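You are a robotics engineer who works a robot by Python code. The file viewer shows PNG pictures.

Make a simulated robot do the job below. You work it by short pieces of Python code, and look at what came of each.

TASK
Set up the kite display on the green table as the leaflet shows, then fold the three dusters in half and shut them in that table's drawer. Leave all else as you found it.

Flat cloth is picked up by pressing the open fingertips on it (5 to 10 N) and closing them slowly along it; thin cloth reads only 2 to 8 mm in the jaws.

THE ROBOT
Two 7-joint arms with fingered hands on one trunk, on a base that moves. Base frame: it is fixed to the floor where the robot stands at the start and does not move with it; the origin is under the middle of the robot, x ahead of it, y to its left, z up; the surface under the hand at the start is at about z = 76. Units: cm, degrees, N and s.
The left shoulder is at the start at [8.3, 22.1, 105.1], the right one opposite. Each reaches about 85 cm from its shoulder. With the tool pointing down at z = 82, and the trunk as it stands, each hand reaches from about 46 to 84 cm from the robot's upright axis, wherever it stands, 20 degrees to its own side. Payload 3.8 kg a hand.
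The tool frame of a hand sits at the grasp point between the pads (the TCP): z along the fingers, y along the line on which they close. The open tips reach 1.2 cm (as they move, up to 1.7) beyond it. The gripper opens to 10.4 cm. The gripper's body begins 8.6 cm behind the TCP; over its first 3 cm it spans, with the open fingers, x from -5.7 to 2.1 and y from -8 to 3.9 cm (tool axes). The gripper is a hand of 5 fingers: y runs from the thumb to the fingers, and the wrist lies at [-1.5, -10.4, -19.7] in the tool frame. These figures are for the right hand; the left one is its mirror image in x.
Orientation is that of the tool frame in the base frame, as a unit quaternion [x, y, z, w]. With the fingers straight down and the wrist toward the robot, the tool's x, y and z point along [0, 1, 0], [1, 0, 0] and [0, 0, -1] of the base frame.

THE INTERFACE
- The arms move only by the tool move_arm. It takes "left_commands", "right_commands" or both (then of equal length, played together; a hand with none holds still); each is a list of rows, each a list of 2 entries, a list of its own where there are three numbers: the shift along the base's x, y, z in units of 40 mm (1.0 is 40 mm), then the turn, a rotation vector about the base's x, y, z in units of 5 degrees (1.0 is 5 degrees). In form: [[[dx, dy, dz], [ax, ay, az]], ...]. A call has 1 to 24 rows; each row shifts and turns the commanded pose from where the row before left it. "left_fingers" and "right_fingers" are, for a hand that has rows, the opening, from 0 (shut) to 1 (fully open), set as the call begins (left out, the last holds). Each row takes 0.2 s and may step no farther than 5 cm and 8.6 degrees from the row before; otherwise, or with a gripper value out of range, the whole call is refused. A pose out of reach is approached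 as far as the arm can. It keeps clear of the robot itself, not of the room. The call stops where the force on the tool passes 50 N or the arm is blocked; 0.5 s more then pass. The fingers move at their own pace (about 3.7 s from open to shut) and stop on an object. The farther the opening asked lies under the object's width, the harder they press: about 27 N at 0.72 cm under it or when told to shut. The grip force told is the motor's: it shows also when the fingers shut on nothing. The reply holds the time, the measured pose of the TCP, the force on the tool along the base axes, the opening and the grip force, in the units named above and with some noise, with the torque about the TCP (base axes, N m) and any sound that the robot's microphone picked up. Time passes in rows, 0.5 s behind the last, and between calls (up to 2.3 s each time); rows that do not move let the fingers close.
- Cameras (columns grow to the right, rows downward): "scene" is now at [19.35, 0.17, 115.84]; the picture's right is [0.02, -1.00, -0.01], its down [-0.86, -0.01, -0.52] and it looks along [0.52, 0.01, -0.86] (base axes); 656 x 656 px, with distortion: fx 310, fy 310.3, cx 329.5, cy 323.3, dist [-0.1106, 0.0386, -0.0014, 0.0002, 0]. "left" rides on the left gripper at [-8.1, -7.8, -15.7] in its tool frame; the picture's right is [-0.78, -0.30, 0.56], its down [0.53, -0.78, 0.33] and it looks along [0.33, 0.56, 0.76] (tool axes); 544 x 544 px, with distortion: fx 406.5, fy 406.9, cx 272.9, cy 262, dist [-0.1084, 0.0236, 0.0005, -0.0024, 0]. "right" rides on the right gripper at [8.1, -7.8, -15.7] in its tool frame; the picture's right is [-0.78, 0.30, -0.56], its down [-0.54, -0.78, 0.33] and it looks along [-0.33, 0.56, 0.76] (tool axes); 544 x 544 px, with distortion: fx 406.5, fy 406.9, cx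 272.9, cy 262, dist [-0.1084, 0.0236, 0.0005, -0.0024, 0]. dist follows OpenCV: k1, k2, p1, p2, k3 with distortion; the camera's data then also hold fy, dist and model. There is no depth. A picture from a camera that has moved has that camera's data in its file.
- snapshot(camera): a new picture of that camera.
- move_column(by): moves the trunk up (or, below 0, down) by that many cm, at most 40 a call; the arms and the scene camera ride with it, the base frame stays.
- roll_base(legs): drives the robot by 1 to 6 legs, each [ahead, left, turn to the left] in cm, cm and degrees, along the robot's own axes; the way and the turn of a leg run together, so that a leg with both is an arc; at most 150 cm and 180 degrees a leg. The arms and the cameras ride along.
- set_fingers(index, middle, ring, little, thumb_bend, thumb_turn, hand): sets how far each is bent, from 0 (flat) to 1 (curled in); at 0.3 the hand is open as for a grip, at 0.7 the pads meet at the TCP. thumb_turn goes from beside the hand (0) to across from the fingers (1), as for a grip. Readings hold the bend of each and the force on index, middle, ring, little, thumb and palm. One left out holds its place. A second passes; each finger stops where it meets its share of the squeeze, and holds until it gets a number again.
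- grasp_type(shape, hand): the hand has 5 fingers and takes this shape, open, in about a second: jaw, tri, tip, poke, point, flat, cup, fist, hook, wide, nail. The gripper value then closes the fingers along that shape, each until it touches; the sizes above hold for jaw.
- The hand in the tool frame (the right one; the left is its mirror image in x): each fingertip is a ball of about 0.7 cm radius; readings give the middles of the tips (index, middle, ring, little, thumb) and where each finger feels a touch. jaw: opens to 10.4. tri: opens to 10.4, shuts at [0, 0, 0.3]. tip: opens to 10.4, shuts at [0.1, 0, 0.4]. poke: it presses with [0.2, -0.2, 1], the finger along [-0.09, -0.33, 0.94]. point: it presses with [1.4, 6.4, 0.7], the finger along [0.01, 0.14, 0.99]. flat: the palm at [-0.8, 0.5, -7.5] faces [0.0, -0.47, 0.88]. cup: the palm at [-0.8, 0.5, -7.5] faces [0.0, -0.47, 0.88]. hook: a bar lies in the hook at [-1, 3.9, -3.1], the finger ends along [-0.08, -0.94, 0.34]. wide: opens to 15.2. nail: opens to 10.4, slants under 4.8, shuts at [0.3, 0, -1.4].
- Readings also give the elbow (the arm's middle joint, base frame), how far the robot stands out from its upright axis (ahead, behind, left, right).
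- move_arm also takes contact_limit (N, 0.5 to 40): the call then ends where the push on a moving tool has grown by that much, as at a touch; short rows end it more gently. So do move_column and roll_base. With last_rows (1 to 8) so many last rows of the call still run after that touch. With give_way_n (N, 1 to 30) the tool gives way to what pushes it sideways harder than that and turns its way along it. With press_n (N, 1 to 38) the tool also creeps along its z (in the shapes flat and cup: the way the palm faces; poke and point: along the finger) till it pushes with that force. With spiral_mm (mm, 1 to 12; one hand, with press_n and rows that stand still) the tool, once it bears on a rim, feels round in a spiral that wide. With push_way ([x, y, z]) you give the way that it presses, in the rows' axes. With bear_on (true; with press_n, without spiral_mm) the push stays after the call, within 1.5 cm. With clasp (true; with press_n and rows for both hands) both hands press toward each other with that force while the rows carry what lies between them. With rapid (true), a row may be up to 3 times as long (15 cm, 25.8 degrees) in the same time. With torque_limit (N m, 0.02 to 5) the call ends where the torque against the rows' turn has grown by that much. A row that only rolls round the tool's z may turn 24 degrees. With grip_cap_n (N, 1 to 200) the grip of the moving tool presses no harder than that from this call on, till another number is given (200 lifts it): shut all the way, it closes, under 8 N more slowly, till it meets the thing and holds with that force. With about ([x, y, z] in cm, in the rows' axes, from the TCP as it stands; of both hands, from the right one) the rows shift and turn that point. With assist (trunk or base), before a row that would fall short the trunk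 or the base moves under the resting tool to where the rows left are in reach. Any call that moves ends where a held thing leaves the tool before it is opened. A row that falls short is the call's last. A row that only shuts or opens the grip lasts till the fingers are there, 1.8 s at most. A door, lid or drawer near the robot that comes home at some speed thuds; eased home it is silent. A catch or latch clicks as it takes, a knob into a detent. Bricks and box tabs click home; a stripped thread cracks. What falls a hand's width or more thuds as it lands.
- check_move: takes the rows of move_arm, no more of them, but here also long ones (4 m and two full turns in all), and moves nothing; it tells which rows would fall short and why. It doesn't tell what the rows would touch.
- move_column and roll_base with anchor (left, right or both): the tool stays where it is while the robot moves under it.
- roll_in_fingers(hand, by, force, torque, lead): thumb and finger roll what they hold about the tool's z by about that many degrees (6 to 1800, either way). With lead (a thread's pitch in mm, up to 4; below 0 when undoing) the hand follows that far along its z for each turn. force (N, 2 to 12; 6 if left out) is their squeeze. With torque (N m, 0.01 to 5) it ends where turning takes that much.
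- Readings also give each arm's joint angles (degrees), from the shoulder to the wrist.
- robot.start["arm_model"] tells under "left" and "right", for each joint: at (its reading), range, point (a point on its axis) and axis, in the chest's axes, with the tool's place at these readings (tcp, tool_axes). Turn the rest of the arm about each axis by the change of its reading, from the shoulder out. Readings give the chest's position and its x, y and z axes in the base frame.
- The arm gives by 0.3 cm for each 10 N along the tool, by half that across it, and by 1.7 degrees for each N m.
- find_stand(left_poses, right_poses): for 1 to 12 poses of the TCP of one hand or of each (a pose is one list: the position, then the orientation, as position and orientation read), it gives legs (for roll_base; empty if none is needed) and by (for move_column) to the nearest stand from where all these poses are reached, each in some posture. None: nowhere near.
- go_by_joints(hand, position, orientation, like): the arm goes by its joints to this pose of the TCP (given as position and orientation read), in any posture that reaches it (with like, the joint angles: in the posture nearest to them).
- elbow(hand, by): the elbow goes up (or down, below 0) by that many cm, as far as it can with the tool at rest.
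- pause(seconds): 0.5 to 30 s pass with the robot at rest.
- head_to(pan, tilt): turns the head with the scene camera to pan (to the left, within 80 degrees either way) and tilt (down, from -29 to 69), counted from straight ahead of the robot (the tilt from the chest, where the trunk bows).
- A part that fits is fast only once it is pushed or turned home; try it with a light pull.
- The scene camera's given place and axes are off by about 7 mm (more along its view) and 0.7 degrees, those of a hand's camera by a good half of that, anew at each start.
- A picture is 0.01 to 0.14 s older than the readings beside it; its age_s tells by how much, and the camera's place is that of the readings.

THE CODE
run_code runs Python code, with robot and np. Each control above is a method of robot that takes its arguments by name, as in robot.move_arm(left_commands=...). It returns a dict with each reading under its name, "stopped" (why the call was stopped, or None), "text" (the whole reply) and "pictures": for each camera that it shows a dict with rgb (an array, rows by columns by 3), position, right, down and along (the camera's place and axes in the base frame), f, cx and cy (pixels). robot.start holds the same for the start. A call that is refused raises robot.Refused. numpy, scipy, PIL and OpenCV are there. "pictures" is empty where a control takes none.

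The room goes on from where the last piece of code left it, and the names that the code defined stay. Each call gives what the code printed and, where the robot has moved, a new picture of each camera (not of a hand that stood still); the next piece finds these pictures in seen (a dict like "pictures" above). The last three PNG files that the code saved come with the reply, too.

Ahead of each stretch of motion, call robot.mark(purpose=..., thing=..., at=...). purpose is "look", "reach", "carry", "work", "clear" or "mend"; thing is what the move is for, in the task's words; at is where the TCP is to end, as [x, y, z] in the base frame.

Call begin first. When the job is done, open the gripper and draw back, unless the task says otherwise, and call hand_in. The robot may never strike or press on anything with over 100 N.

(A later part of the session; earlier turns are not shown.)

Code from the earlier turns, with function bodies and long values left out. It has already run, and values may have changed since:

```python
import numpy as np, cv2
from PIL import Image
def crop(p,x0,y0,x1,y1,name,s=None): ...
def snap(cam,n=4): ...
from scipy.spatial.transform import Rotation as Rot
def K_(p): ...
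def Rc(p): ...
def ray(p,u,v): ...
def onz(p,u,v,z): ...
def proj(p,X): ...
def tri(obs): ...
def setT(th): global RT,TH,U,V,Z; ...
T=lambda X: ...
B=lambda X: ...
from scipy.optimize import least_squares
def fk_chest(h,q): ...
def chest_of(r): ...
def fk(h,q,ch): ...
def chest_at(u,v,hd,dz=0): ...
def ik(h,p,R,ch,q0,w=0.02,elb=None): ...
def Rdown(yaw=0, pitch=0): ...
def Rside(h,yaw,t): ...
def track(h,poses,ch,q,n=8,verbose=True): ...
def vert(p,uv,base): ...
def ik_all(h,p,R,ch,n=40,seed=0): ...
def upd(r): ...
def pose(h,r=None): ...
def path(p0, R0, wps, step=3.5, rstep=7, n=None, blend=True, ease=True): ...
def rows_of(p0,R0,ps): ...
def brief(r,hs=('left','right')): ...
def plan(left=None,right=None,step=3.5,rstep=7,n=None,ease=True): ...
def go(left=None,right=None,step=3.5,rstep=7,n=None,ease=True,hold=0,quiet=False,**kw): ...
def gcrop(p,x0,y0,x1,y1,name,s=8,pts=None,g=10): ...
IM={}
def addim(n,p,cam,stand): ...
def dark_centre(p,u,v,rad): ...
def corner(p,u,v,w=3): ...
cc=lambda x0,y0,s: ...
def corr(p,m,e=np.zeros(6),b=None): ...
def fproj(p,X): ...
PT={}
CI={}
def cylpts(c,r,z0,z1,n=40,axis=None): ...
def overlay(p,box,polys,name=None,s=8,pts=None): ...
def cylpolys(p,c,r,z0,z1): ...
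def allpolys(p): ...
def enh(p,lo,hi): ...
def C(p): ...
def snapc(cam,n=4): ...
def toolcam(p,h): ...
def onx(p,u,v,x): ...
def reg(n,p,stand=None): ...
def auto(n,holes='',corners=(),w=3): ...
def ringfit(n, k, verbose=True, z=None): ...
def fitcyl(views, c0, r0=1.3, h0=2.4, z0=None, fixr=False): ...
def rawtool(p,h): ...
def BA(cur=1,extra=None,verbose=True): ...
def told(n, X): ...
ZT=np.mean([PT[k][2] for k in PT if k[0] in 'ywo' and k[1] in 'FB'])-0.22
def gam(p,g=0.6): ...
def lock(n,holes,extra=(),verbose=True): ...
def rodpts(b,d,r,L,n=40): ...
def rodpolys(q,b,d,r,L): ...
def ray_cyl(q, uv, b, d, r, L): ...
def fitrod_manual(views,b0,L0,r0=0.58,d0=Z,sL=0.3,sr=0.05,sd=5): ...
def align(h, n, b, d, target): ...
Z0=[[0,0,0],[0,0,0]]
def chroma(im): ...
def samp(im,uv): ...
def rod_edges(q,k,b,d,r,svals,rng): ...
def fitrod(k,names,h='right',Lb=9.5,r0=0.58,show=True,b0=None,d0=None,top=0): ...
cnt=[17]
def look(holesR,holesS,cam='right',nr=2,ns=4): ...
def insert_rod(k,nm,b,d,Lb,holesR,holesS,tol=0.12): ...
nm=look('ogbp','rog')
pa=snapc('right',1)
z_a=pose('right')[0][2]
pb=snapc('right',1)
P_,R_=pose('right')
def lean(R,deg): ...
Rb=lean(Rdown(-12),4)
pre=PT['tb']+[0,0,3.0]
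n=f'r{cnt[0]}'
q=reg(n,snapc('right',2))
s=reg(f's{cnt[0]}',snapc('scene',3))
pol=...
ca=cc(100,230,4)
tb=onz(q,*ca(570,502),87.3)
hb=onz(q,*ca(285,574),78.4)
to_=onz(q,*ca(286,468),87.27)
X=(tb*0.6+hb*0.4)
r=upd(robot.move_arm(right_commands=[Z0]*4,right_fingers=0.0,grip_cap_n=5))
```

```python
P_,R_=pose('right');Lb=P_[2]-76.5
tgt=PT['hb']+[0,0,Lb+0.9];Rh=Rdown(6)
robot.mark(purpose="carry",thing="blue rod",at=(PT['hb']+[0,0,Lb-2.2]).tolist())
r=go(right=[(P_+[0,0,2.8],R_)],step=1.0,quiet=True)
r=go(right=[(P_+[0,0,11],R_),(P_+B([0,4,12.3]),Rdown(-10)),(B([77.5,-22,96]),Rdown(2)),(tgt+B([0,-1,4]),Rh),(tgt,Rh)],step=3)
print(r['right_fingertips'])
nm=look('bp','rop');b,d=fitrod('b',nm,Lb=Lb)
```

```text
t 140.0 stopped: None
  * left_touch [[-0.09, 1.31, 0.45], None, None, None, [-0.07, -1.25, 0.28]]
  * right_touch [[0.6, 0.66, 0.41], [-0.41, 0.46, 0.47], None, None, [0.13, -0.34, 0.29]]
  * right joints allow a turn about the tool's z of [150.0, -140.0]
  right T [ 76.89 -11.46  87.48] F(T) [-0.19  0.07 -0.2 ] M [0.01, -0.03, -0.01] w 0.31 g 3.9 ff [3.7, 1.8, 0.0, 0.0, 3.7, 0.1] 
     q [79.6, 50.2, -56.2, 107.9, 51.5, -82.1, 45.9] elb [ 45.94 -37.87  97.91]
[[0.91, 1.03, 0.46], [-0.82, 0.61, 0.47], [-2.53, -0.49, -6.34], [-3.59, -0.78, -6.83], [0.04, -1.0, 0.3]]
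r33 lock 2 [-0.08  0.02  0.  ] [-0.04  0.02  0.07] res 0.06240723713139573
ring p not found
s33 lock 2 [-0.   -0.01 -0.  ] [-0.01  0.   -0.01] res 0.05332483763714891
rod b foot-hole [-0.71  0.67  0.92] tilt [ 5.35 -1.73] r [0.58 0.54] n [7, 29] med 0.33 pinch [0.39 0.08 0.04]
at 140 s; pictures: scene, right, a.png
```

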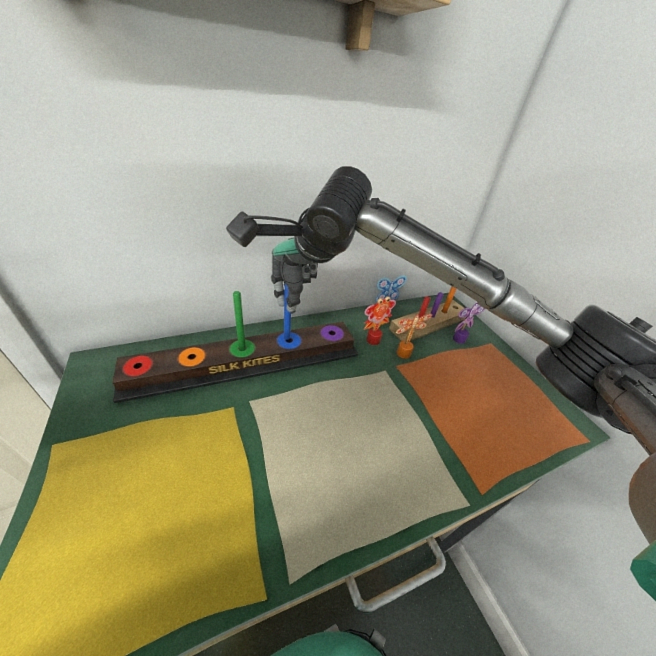

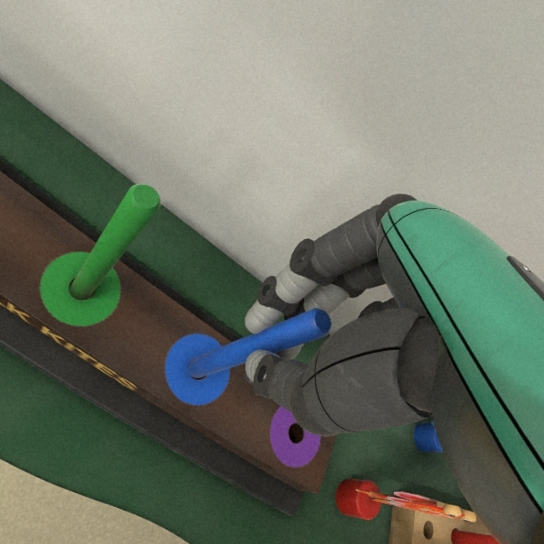

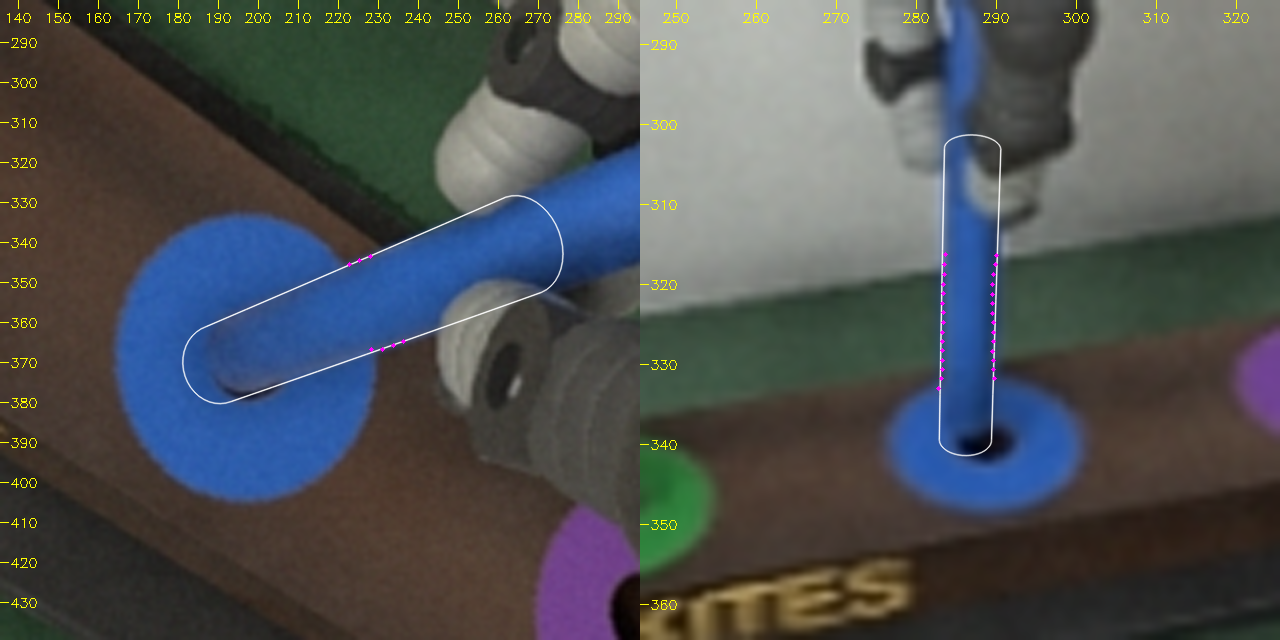

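```python
LEN={'g':13.8,'b':10.8,'o':10.8,'r':7.8,'p':7.8}
def fitrod(k,names,h='right',Lb=9.5,r0=0.585,show=True,b0=None,d0=None,held=True):
    P_,R_=pose(h,IM[names[0]]['p']['st']);Pt=P_+(P_-told(names[0],P_));L=LEN[k]
    d=-R_[:,2] if d0 is None else d0;b=Pt-d*Lb if b0 is None else b0;zb=b[2];r=r0
    for it,rng in enumerate([1.0,0.6,0.45]):
        E=[]
        for n in names:
            q=CI[n];sc=IM[n]['cam']=='scene'
            sv=np.arange(0.4,Lb-(2.1 if sc else 2.2),0.2)
            if not sc: sv=np.r_[sv,np.arange(Lb+0.8,L-0.3,0.15)]
            ed=rod_edges(q,k,b,d,r,sv,rng)
            for s,side,uv in ed:
                o,w=ray(q,*uv);E.append((o,w,side,0.035 if sc else 0.025,n,uv))
        def f(x):
            bb=np.array([x[0],x[1],zb]);dd=np.array([x[2],x[3],1.]);dd/=np.linalg.norm(dd);res=[]
            for o,w,side,sg,n,uv in E:
                e1=np.cross(w,dd);e1/=np.linalg.norm(e1);res.append(((o-bb)@e1*side-x[4+(IM[n]['cam']=='scene')])/sg)
            pin=R_.T@(bb+dd*Lb-Pt)
            return np.r_[res,(x[4:6]-r0)/0.01,(pin[:2]-[0,0.05])/(0.2 if held else 5)]
        s=least_squares(f,[b[0],b[1],d[0]/d[2],d[1]/d[2],r0,r0],loss='cauchy',f_scale=1.2);x=s.x
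        b=np.array([x[0],x[1],zb]);d=np.array([x[2],x[3],1.]);d/=np.linalg.norm(d)
    print('rod',k,'foot-hole',T(b-PT['h'+k]),'tilt',np.degrees(T(d))[:2],'r',x[4:6],'n',[sum(e[4]==n for e in E) for n in names],'med',np.median(np.abs(s.fun)).round(2),'pinch',R_.T@(b+d*Lb-Pt))
    if show:
        ims=[]
        for n in names:
            q=CI[n];c=fproj(q,b+d*L*0.55)[0];sc=IM[n]['cam']=='scene';hw,s_=(40,9) if sc else (90,4)
            x0,y0=int(c[0]-hw),int(c[1]-hw);im=overlay(q,(x0,y0,x0+2*hw,y0+2*hw),rodpolys(q,b,d,r0,L),None,s_)
            for e in E:
                if e[4]==n: cv2.circle(im,tuple(np.round((e[5]-[x0,y0]+.5)*s_-.5).astype(int).tolist()),2,(255,0,255),-1)
            ims.append(im)
        Image.fromarray(np.hstack(ims)).save('a.png')
    return b,d
lock(nm[0],'gbp')
b,d=fitrod('b',nm,Lb=Lb)
```

```text
r33 lock 3 [-0.07  0.02  0.  ] [-0.02  0.02  0.03] res 0.12084457136859328
rod b foot-hole [-0.61  0.65  0.92] tilt [ 3.95 -1.42] r [0.58 0.54] n [44, 31] med 0.33 pinch [0.42 0.   0.02]
at 140 s; pictures: a.png
```

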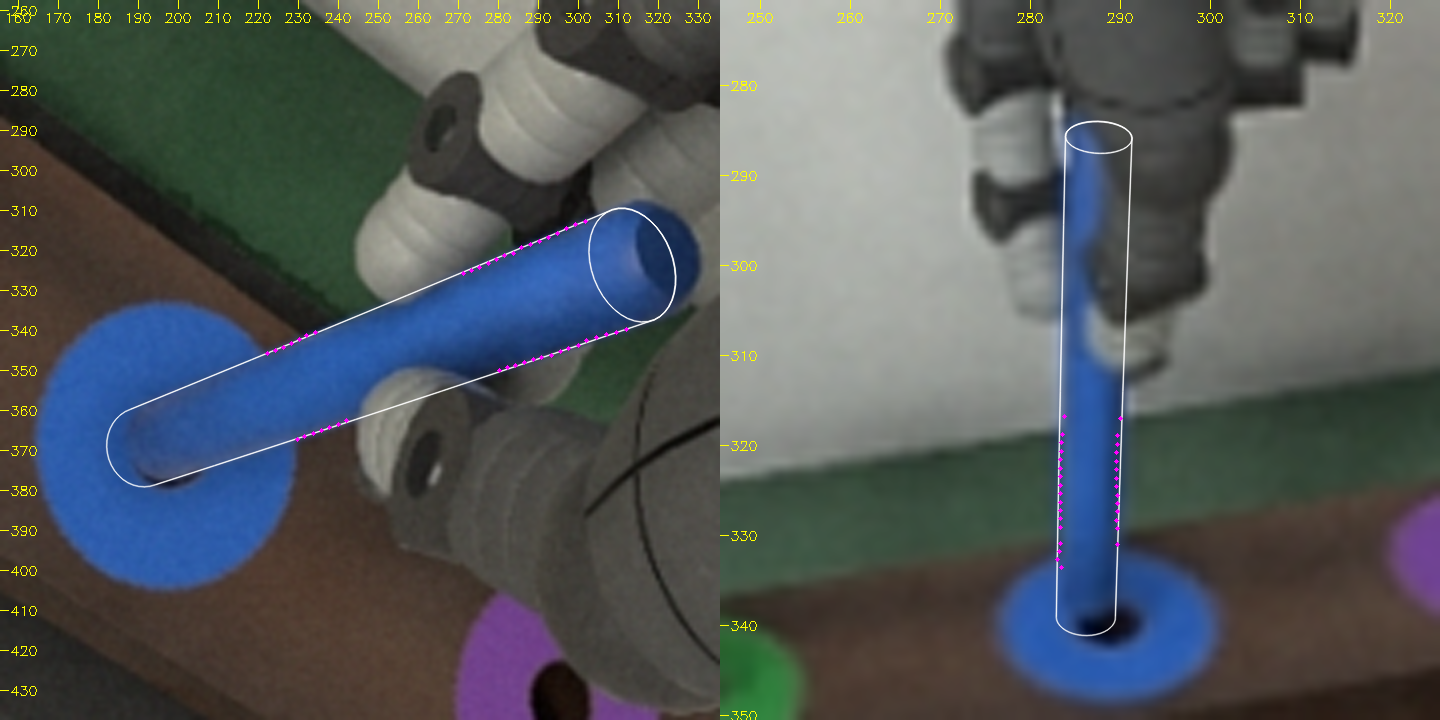

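```python
Lb=7.2
ringfit(nm[1],'b');ringfit(nm[1],'g')
b,d=fitrod('b',nm,Lb=Lb)
p1,R1=align('right',nm[0],b,d,PT['hb'])
robot.mark(purpose="work",thing="blue rod",at=(p1-[0,0,2.2]).tolist())
r=go(right=[(p1+[0,0,0.35],R1)],n=4,quiet=True);print(r['right_fingertips'])
nm=look('gbp','rogb');b,d=fitrod('b',nm,Lb=Lb,d0=Z)
```

```text
ring b not found
ring g 52 r 2.058 off [ 0.02 -0.02  0.  ] rms 0.01
rod b foot-hole [-0.61  0.66  1.23] tilt [ 4.49 -1.86] r [0.58 0.54] n [44, 31] med 0.25 pinch [0.38 0.03 0.03]
[[0.91, 1.03, 0.46], [-0.82, 0.61, 0.47], [-2.53, -0.49, -6.34], [-3.59, -0.78, -6.83], [0.04, -1.0, 0.3]]
r34 lock 3 [-0.06  0.01  0.01] [-0.03  0.01 -0.01] res 0.13659824508903284
ring b not found
s34 lock 3 [ 0.   -0.   -0.01] [-0.01  0.   -0.  ] res 0.08360856611625422
rod b foot-hole [-0.08  0.01  0.44] tilt [ 0.25 -0.23] r [0.58 0.56] n [45, 33] med 0.24 pinch [ 0.4   0.02 -0.01]
at 141 s; pictures: scene, right, a.png
```

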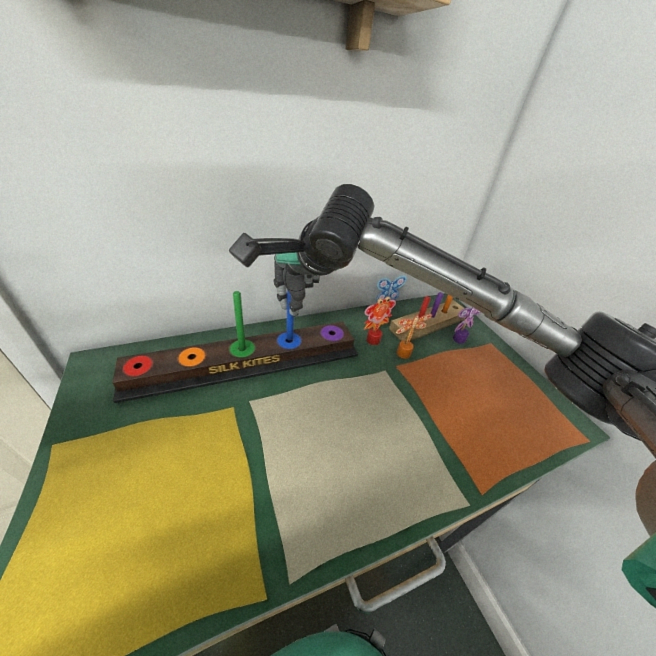

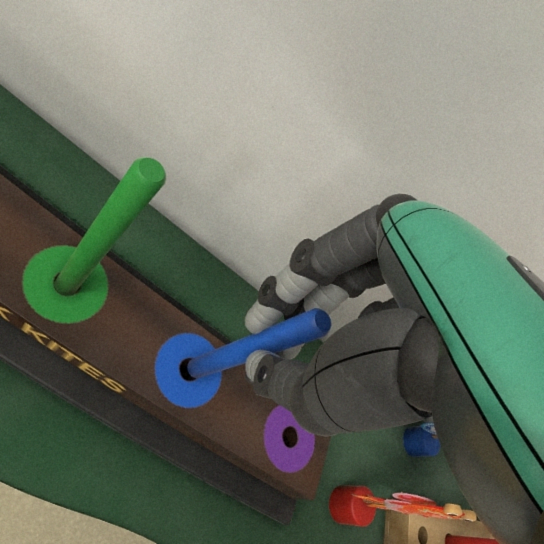

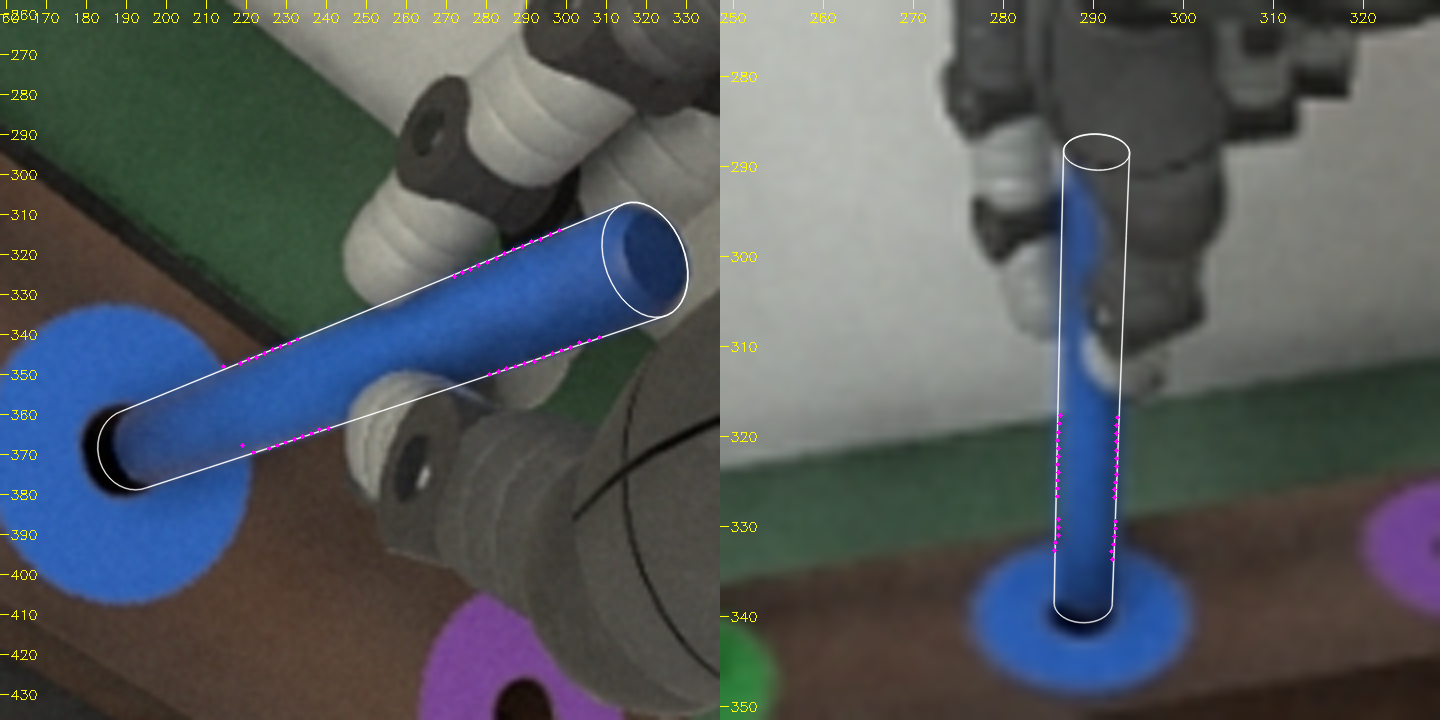

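```python
def lower_rod(k,b,lim=1.5):
    P_,R_=pose('right');dxy=PT['h'+k]-b;dxy[2]=0;z_rim=P_[2]-(b[2]-PT['h'+k][2]);X=np.r_[(P_+dxy)[:2],z_rim]
    r=go(right=[(X+[0,0,max(0.15,P_[2]-z_rim-0.2)],R_),(X-[0,0,2.6],R_)],step=0.35,ease=False,contact_limit=lim,quiet=True)
    dep=z_rim-pose('right')[0][2];print('depth',round(dep,2),r['stopped'],r['right_fingertips'],r['right_grasp_force']);return dep
dep=lower_rod('b',b)
```

```text
depth 2.04 stopped in row 9 (right hand): the force on the tool changed by as much as was asked; the commanded pose now lies on the row's line, as far along as the tool got [[0.91, 1.03, 0.46], [-0.82, 0.61, 0.47], [-2.53, -0.49, -6.34], [-3.59, -0.78, -6.83], [-0.15, -0.95, 0.37]] 3.8
at 144 s; pictures: scene, right
```

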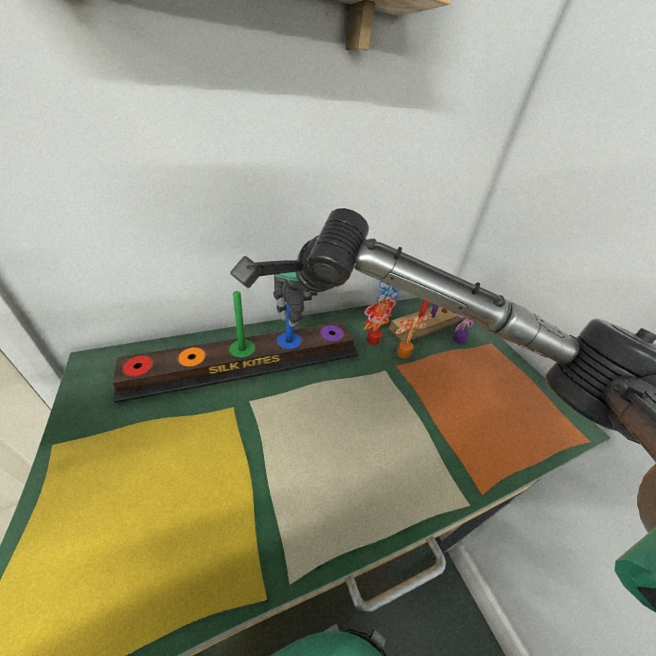

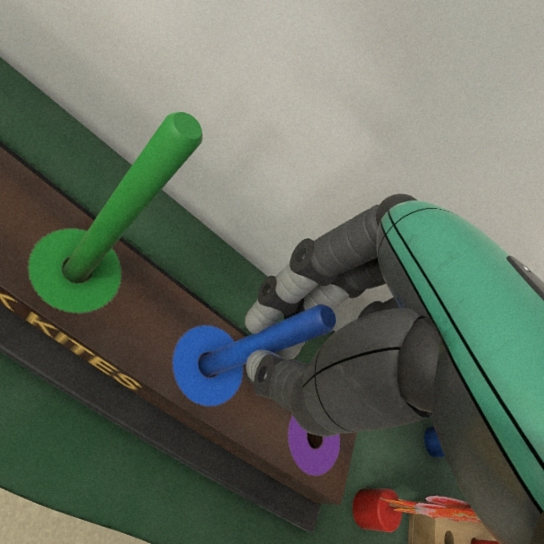

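```python
def release_to(k,nextk,nexttop,Rn,name,nextname,zclear):
    P_,R_=pose('right')
    robot.mark(purpose="clear",thing=name,at=np.r_[P_[:2],zclear].tolist())
    go(right=[(P_,R_)],n=1,hold=1,right_fingers=0.27,quiet=True)
    robot.mark(purpose="reach",thing=nextname,at=(nexttop-[0,0,2.8]).tolist())
    pre=nexttop+[0,0,2.6];dirn=np.sign(T(pre-P_)[1])
    up=np.r_[P_[:2],PT['h'+k][2]+LEN[k]-2.2+2.2]
    r=go(right=[(up,R_),(np.r_[(P_+V*dirn*4)[:2],zclear],None),(np.r_[(pre-V*dirn*4)[:2],max(pre[2]+1.5,89.5)],Rn),(pre,Rn)],step=3.2)
    cnt[0]+=1;n=f'r{cnt[0]}';q=reg(n,snapc('right',2));s=reg(f's{cnt[0]}',snapc('scene',3));return n,f's{cnt[0]}'
def rod_in_rack(k,n,top):
    # told place of a rod in the rack from the hand picture: side edges, plus the top's end along the axis
    q=CI[n];im=q['rgb'];X=top.copy()
    for it in range(2):
        b=np.r_[X[:2],78.6];ed=rod_edges(q,k,b,Z,0.585,np.arange(0.8,top[2]-78.6-0.3,0.25),0.7)
        w=b-q['position'];w[2]=0;w/=np.linalg.norm(w);e1=np.cross(w,Z)
        offs=[]
        for s,side,uv in ed:
            o,dv=ray(q,*uv);ee=np.cross(dv,Z);ee/=np.linalg.norm(ee);offs.append((o-b)@ee-side*0.585)
        X=X+e1*np.median(offs)
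        ts=np.linspace(-0.2,1.4,81);c=samp(im.astype(float),fproj(q,X-[0,0,0.08]+ts[:,None]*w));ref=chroma(c[:10].mean(0))
        out=np.linalg.norm(chroma(c)-ref,axis=1)>0.13;t=ts[np.argmax(out)] if out.any() else 0.55
        X=X+w*(t-0.55)
    print('rod in rack',k,T(X),'moved',T(X-top),len(offs));overlay(q,(100,250,380,450),cylpolys(q,X,0.585,78.6,X[2]),'a.png',4);return X
Ro=Rdown(-8)
topo=B([78.61,-48.43,87.6])
n,sn=release_to('b','o',topo,Ro,'blue rod','orange rod',90.5)
Xo=rod_in_rack('o',n,topo)
s=CI[sn];overlay(s,(210,270,320,370),rodpolys(s,PT['hg'],Z,0.58,11.6)+rodpolys(s,PT['hb'],Z,0.58,8.6),'b.png',8)
```

```text
t 148.9 stopped: None
  * left_touch [[-0.03, 1.31, 0.35], None, None, None, [-0.13, -1.31, 0.35]]
  * right joints allow a turn about the tool's z of [110.0, -50.0]
  right T [ 78.6  -48.51  90.23] F(T) [-0.34  0.24  0.  ] M [-0.02, -0.05, -0.04] w 2.74 g 0.0 ff [0.0, 0.0, 0.0, 0.0, 0.0, 0.0] 
     q [74.8, 75.2, -43.8, 75.8, 73.7, -68.0, 7.6] elb [ 36.24 -45.23 102.4 ]
rod in rack o [ 78.54 -48.36  87.6 ] moved [-0.07  0.07  0.  ] 64
at 149 s; pictures: scene, right, a.png, b.png
```

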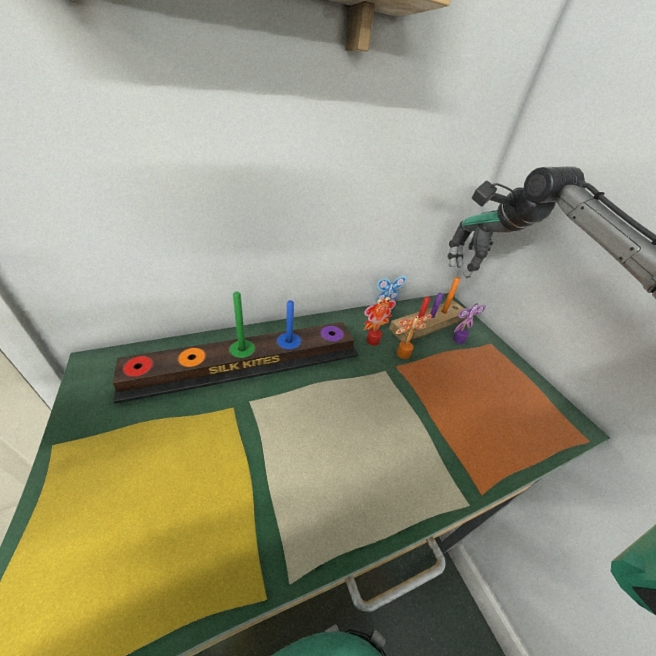

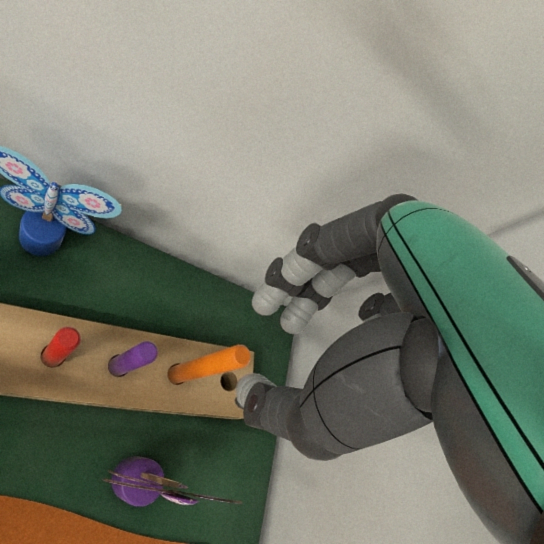

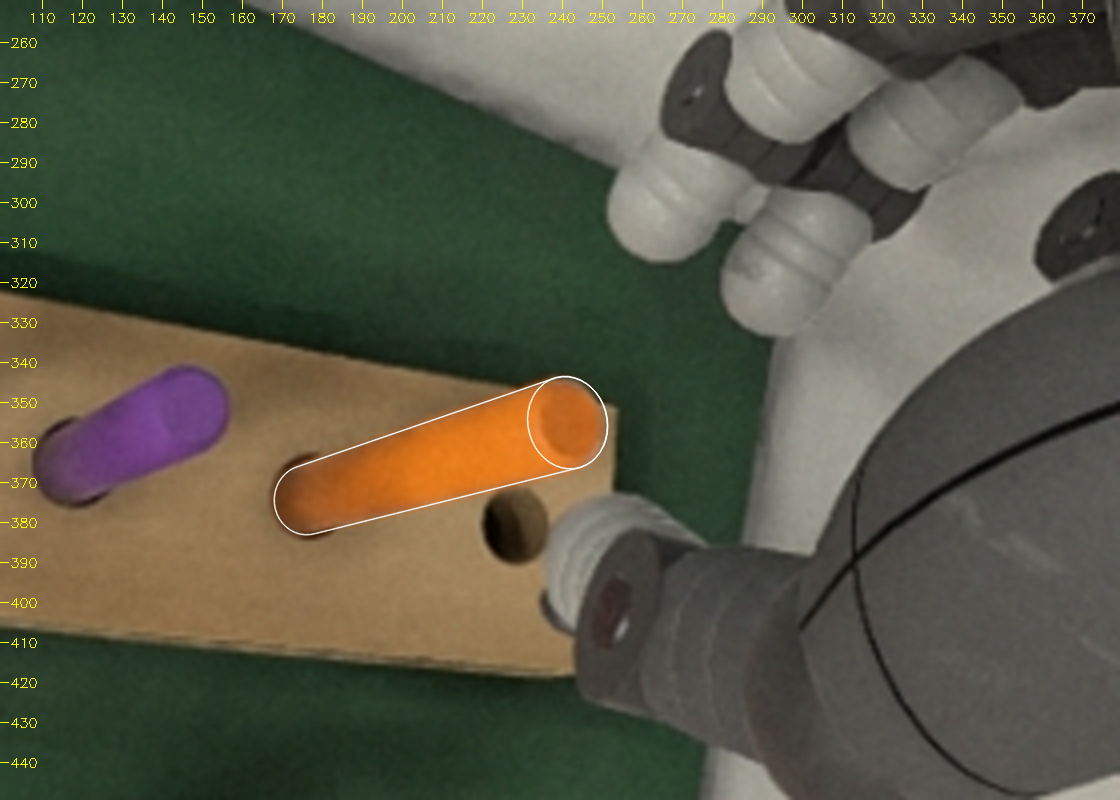

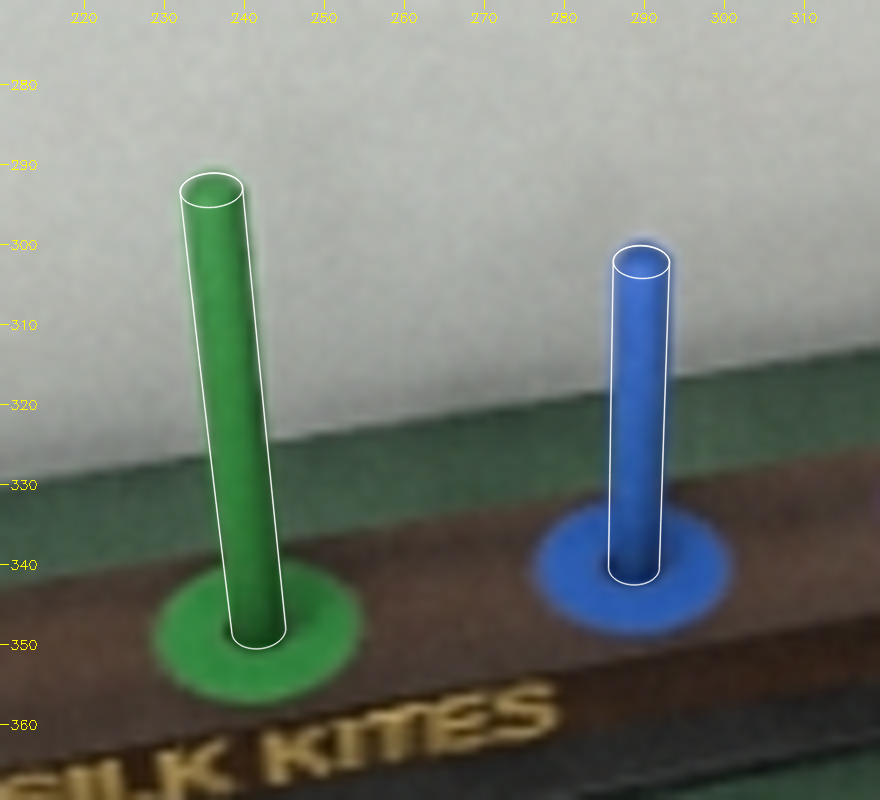

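```python
def pick_rod(X,Rn,zg):
    X=np.r_[X[:2],zg]-0.05*Rn[:,1]
    r=go(right=[(X+[0,0,3.0],Rn),(X,Rn)],step=1.4,quiet=True)
    r=upd(robot.move_arm(right_commands=[Z0]*3,right_fingers=0.0,grip_cap_n=5));brief(r,['right']);print(r['right_fingertips'])
    f=r['right_finger forces'];return f[4]>1 and f[0]+f[1]>1
ok=pick_rod(Xo,Ro,84.0)
if ok:
    P_,R_=pose('right');Lb=P_[2]-76.8
    tgt=PT['ho']+[0,0,Lb+1.0];Rh=Rdown(15,3)
    robot.mark(purpose="carry",thing="orange rod",at=(PT['ho']+[0,0,Lb-2.2]).tolist())
    r=go(right=[(P_+[0,0,2.6],R_)],step=1.0,quiet=True)
    r=go(right=[(P_+[0,0,10.5],R_),(P_+B([-1,4,11.8]),Rdown(-6)),(B([73,-15,96]),Rdown(6,2)),(B([73,0,96]),Rh),(tgt+B([-0.7,0.3,6]),Rh),(tgt,Rh)],step=3.2)
    print(r['right_fingertips'])
    nm=look('rogb','rop');b,d=fitrod('o',nm,Lb=Lb)
```

```text
t 153.1 stopped: None
  * left_mean force [-0.44, -0.18, -0.35]
  * left_touch [[-0.23, 1.35, 0.41], None, None, None, [-0.18, -1.3, 0.34]]
  * right_mean force [-0.2, -0.11, 0.03]
  * right_touch [[0.42, 0.35, 0.46], [-0.49, 0.44, 0.43], None, None, [-0.05, -0.61, 0.32]]
  * right joints allow a turn about the tool's z of [120.0, -60.0]
  right T [ 78.45 -48.34  84.07] F(T) [-0.22 -0.02 -0.1 ] M [0.02, -0.03, 0.0] w 0.25 g 5.0 ff [2.8, 4.4, 0.0, 0.0, 4.7, 0.0] 
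     q [69.6, 77.2, -49.4, 77.3, 75.6, -57.9, 9.7] elb [ 35.15 -45.54 101.79]
[[0.88, 0.54, 0.41], [-0.94, 0.76, 0.39], [-2.48, -0.75, -6.26], [-3.59, -0.74, -6.68], [-0.01, -1.07, 0.31]]
t 159.3 stopped: None
  * left_touch [[-0.12, 1.3, 0.38], None, None, None, [-0.27, -1.28, 0.3]]
  * right_touch [[0.43, 0.28, 0.36], [-0.48, 0.51, 0.39], None, None, [-0.11, -0.45, 0.29]]
  * right joints allow a turn about the tool's z of [120.0, -120.0]
  right T [76.82  5.48 87.24] F(T) [-0.22 -0.02 -0.1 ] M [0.01, -0.02, -0.01] w 0.27 g 5.2 ff [1.6, 4.2, 0.1, 0.0, 4.6, 0.1] 
     q [86.3, 27.4, -66.6, 99.0, 43.8, -81.5, 51.9] elb [ 52.2  -27.64  97.79]
[[0.88, 0.54, 0.41], [-0.91, 0.88, 0.39], [-2.49, -0.5, -6.36], [-3.7, -0.63, -6.91], [-0.01, -1.07, 0.31]]
r36 lock 4 [-0.01  0.02  0.04] [-0.12 -0.05 -0.02] res 0.19209726977805985
ring p not found
s36 lock 2 [-0.   -0.01 -0.  ] [-0.01  0.   -0.01] res 0.084016389516421
rod o foot-hole [0.34 0.29 0.98] tilt [-2.85 -2.63] r [0.58 0.59] n [55, 40] med 0.24 pinch [-0.02 -0.03  0.  ]
at 159 s; pictures: scene, right, a.png
```

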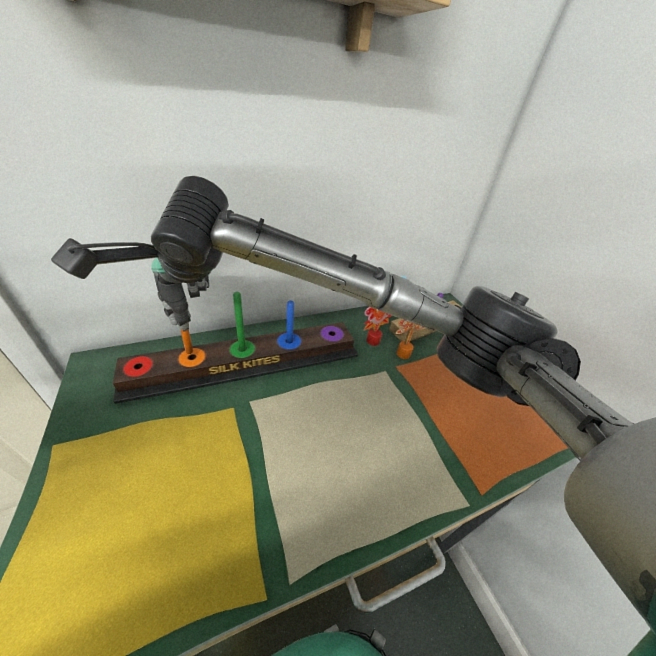

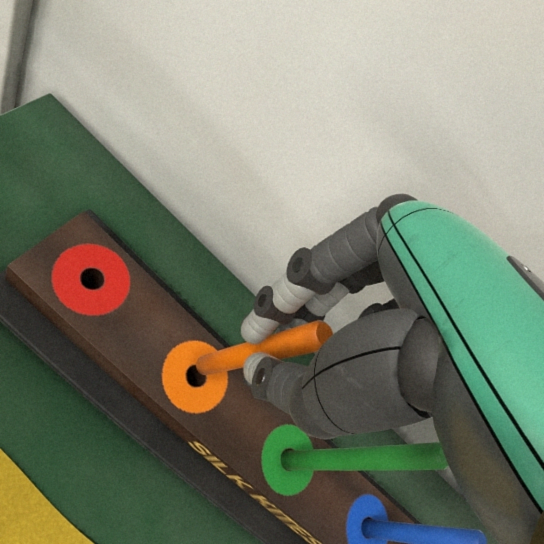

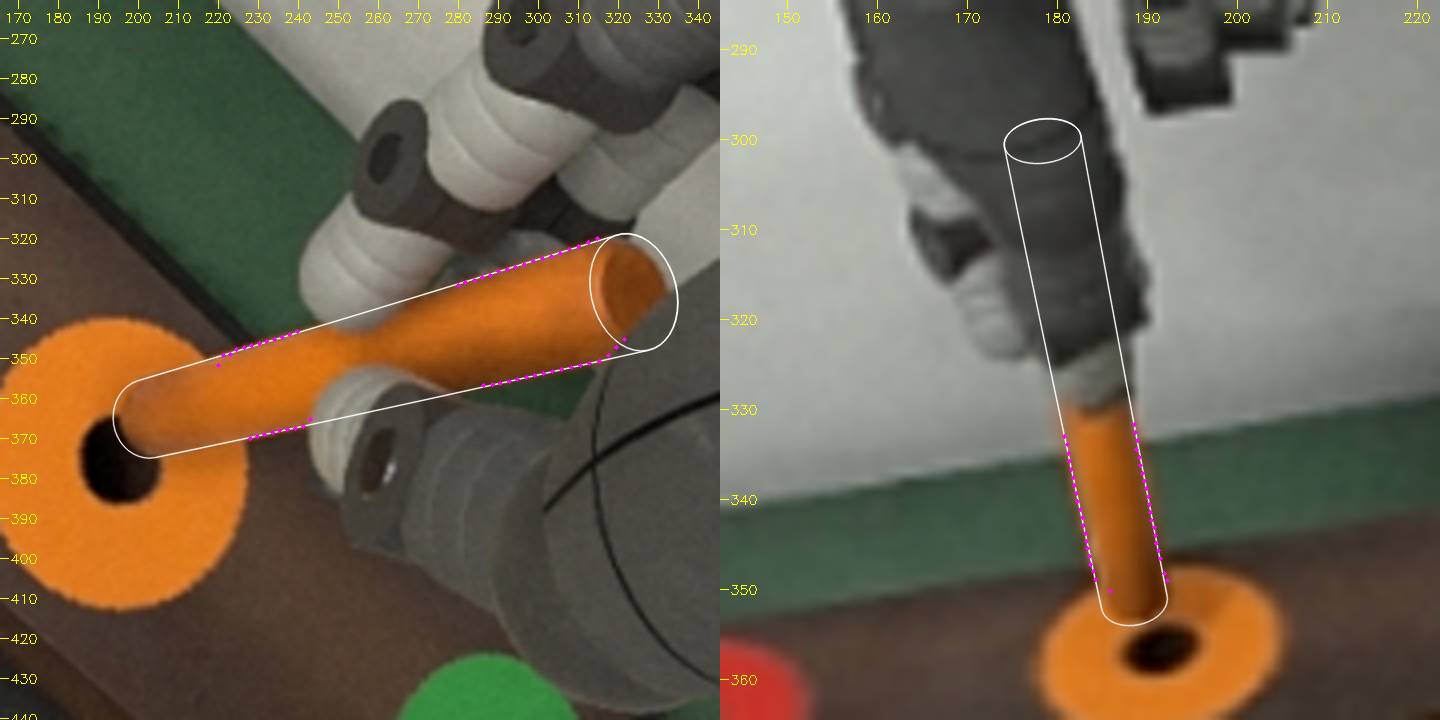

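```python
def seat_rod(k,nm,b,d,Lb,hR,hS,name):
    p1,R1=align('right',nm[0],b,d,PT['h'+k])
    robot.mark(purpose="work",thing=name,at=(p1-[0,0,2.2]).tolist())
    r=go(right=[(p1+[0,0,0.35],R1)],n=3,quiet=True)
    nm=look(hR,hS,nr=1,ns=3);b,d=fitrod(k,nm,Lb=Lb,d0=Z)
    if np.linalg.norm((b-PT['h'+k])[:2])<0.35: return lower_rod(k,b),nm,b,d
    return None,nm,b,d
dep,nm,b,d=seat_rod('o',nm,b,d,Lb,'rogb','rog','orange rod')
```

```text
r37 lock 4 [-0.01  0.03  0.05] [-0.16 -0.06 -0.02] res 0.47034149426042404
s37 lock 3 [-0. -0. -0.] [-0.  0. -0.] res 0.07431803349595612
rod o foot-hole [ 0.01 -0.03  0.41] tilt [-0.69  0.36] r [0.58 0.58] n [49, 38] med 0.31 pinch [ 0.03 -0.07  0.  ]
depth 2.07 stopped in row 9 (right hand): the force on the tool changed by as much as was asked; the commanded pose now lies on the row's line, as far along as the tool got [[0.88, 0.54, 0.41], [-0.85, 0.83, 0.38], [-2.49, -0.5, -6.36], [-3.7, -0.63, -6.91], [0.07, -1.11, 0.29]] 5.2
at 163 s; pictures: scene, right, a.png
```

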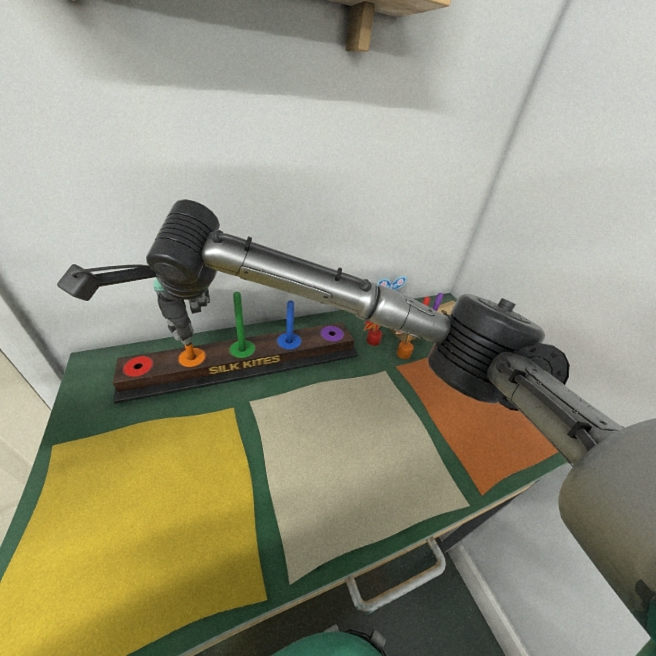

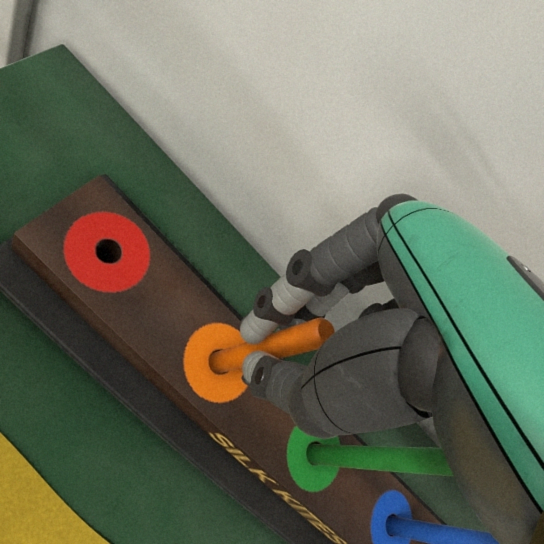

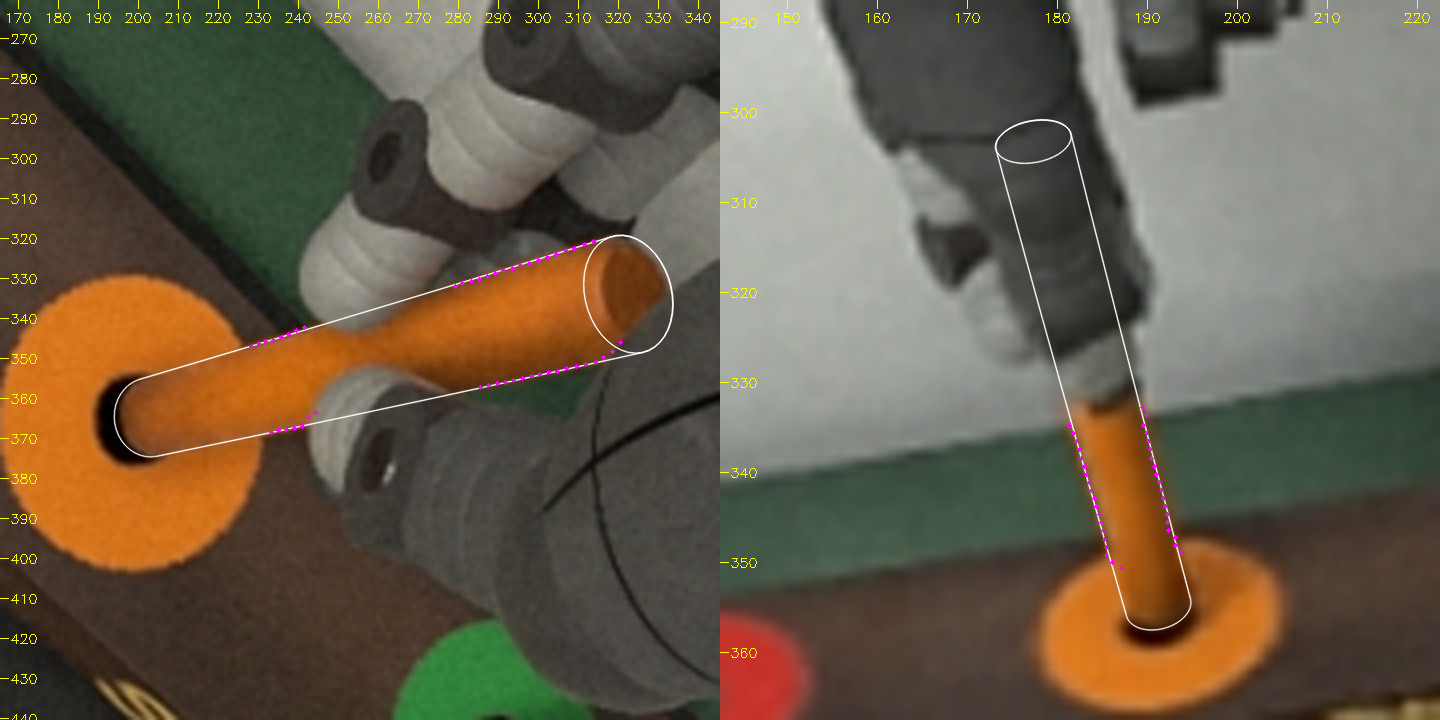

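```python
Rp=Rdown(-3)
topp=B([77.75,-44.42,84.6])
n,sn=release_to('o','p',topp,Rp,'orange rod','purple rod',93.5)
Xp=rod_in_rack('p',n,topp)
s=CI[sn];overlay(s,(160,270,320,370),rodpolys(s,PT['hg'],Z,0.58,11.6)+rodpolys(s,PT['hb'],Z,0.58,8.6)+rodpolys(s,PT['ho'],Z,0.58,8.6),'b.png',6)
```

```text
t 169.3 stopped: None
  * left_touch [[-0.24, 1.33, 0.41], None, None, None, [-0.22, -1.3, 0.3]]
  * right joints allow a turn about the tool's z of [130.0, -70.0]
  right T [ 77.73 -44.38  87.2 ] F(T) [-0.24  0.2  -0.2 ] M [-0.01, -0.04, -0.02] w 2.68 g 0.1 ff [0.0, 0.0, 0.0, 0.1, 0.0, 0.0] 
     q [69.0, 78.5, -45.4, 84.7, 76.2, -62.3, 10.2] elb [ 34.6  -45.87 102.41]
rod in rack p [ 77.79 -44.42  84.6 ] moved [0.04 0.   0.  ] 32
at 169 s; pictures: scene, right, a.png, b.png
```

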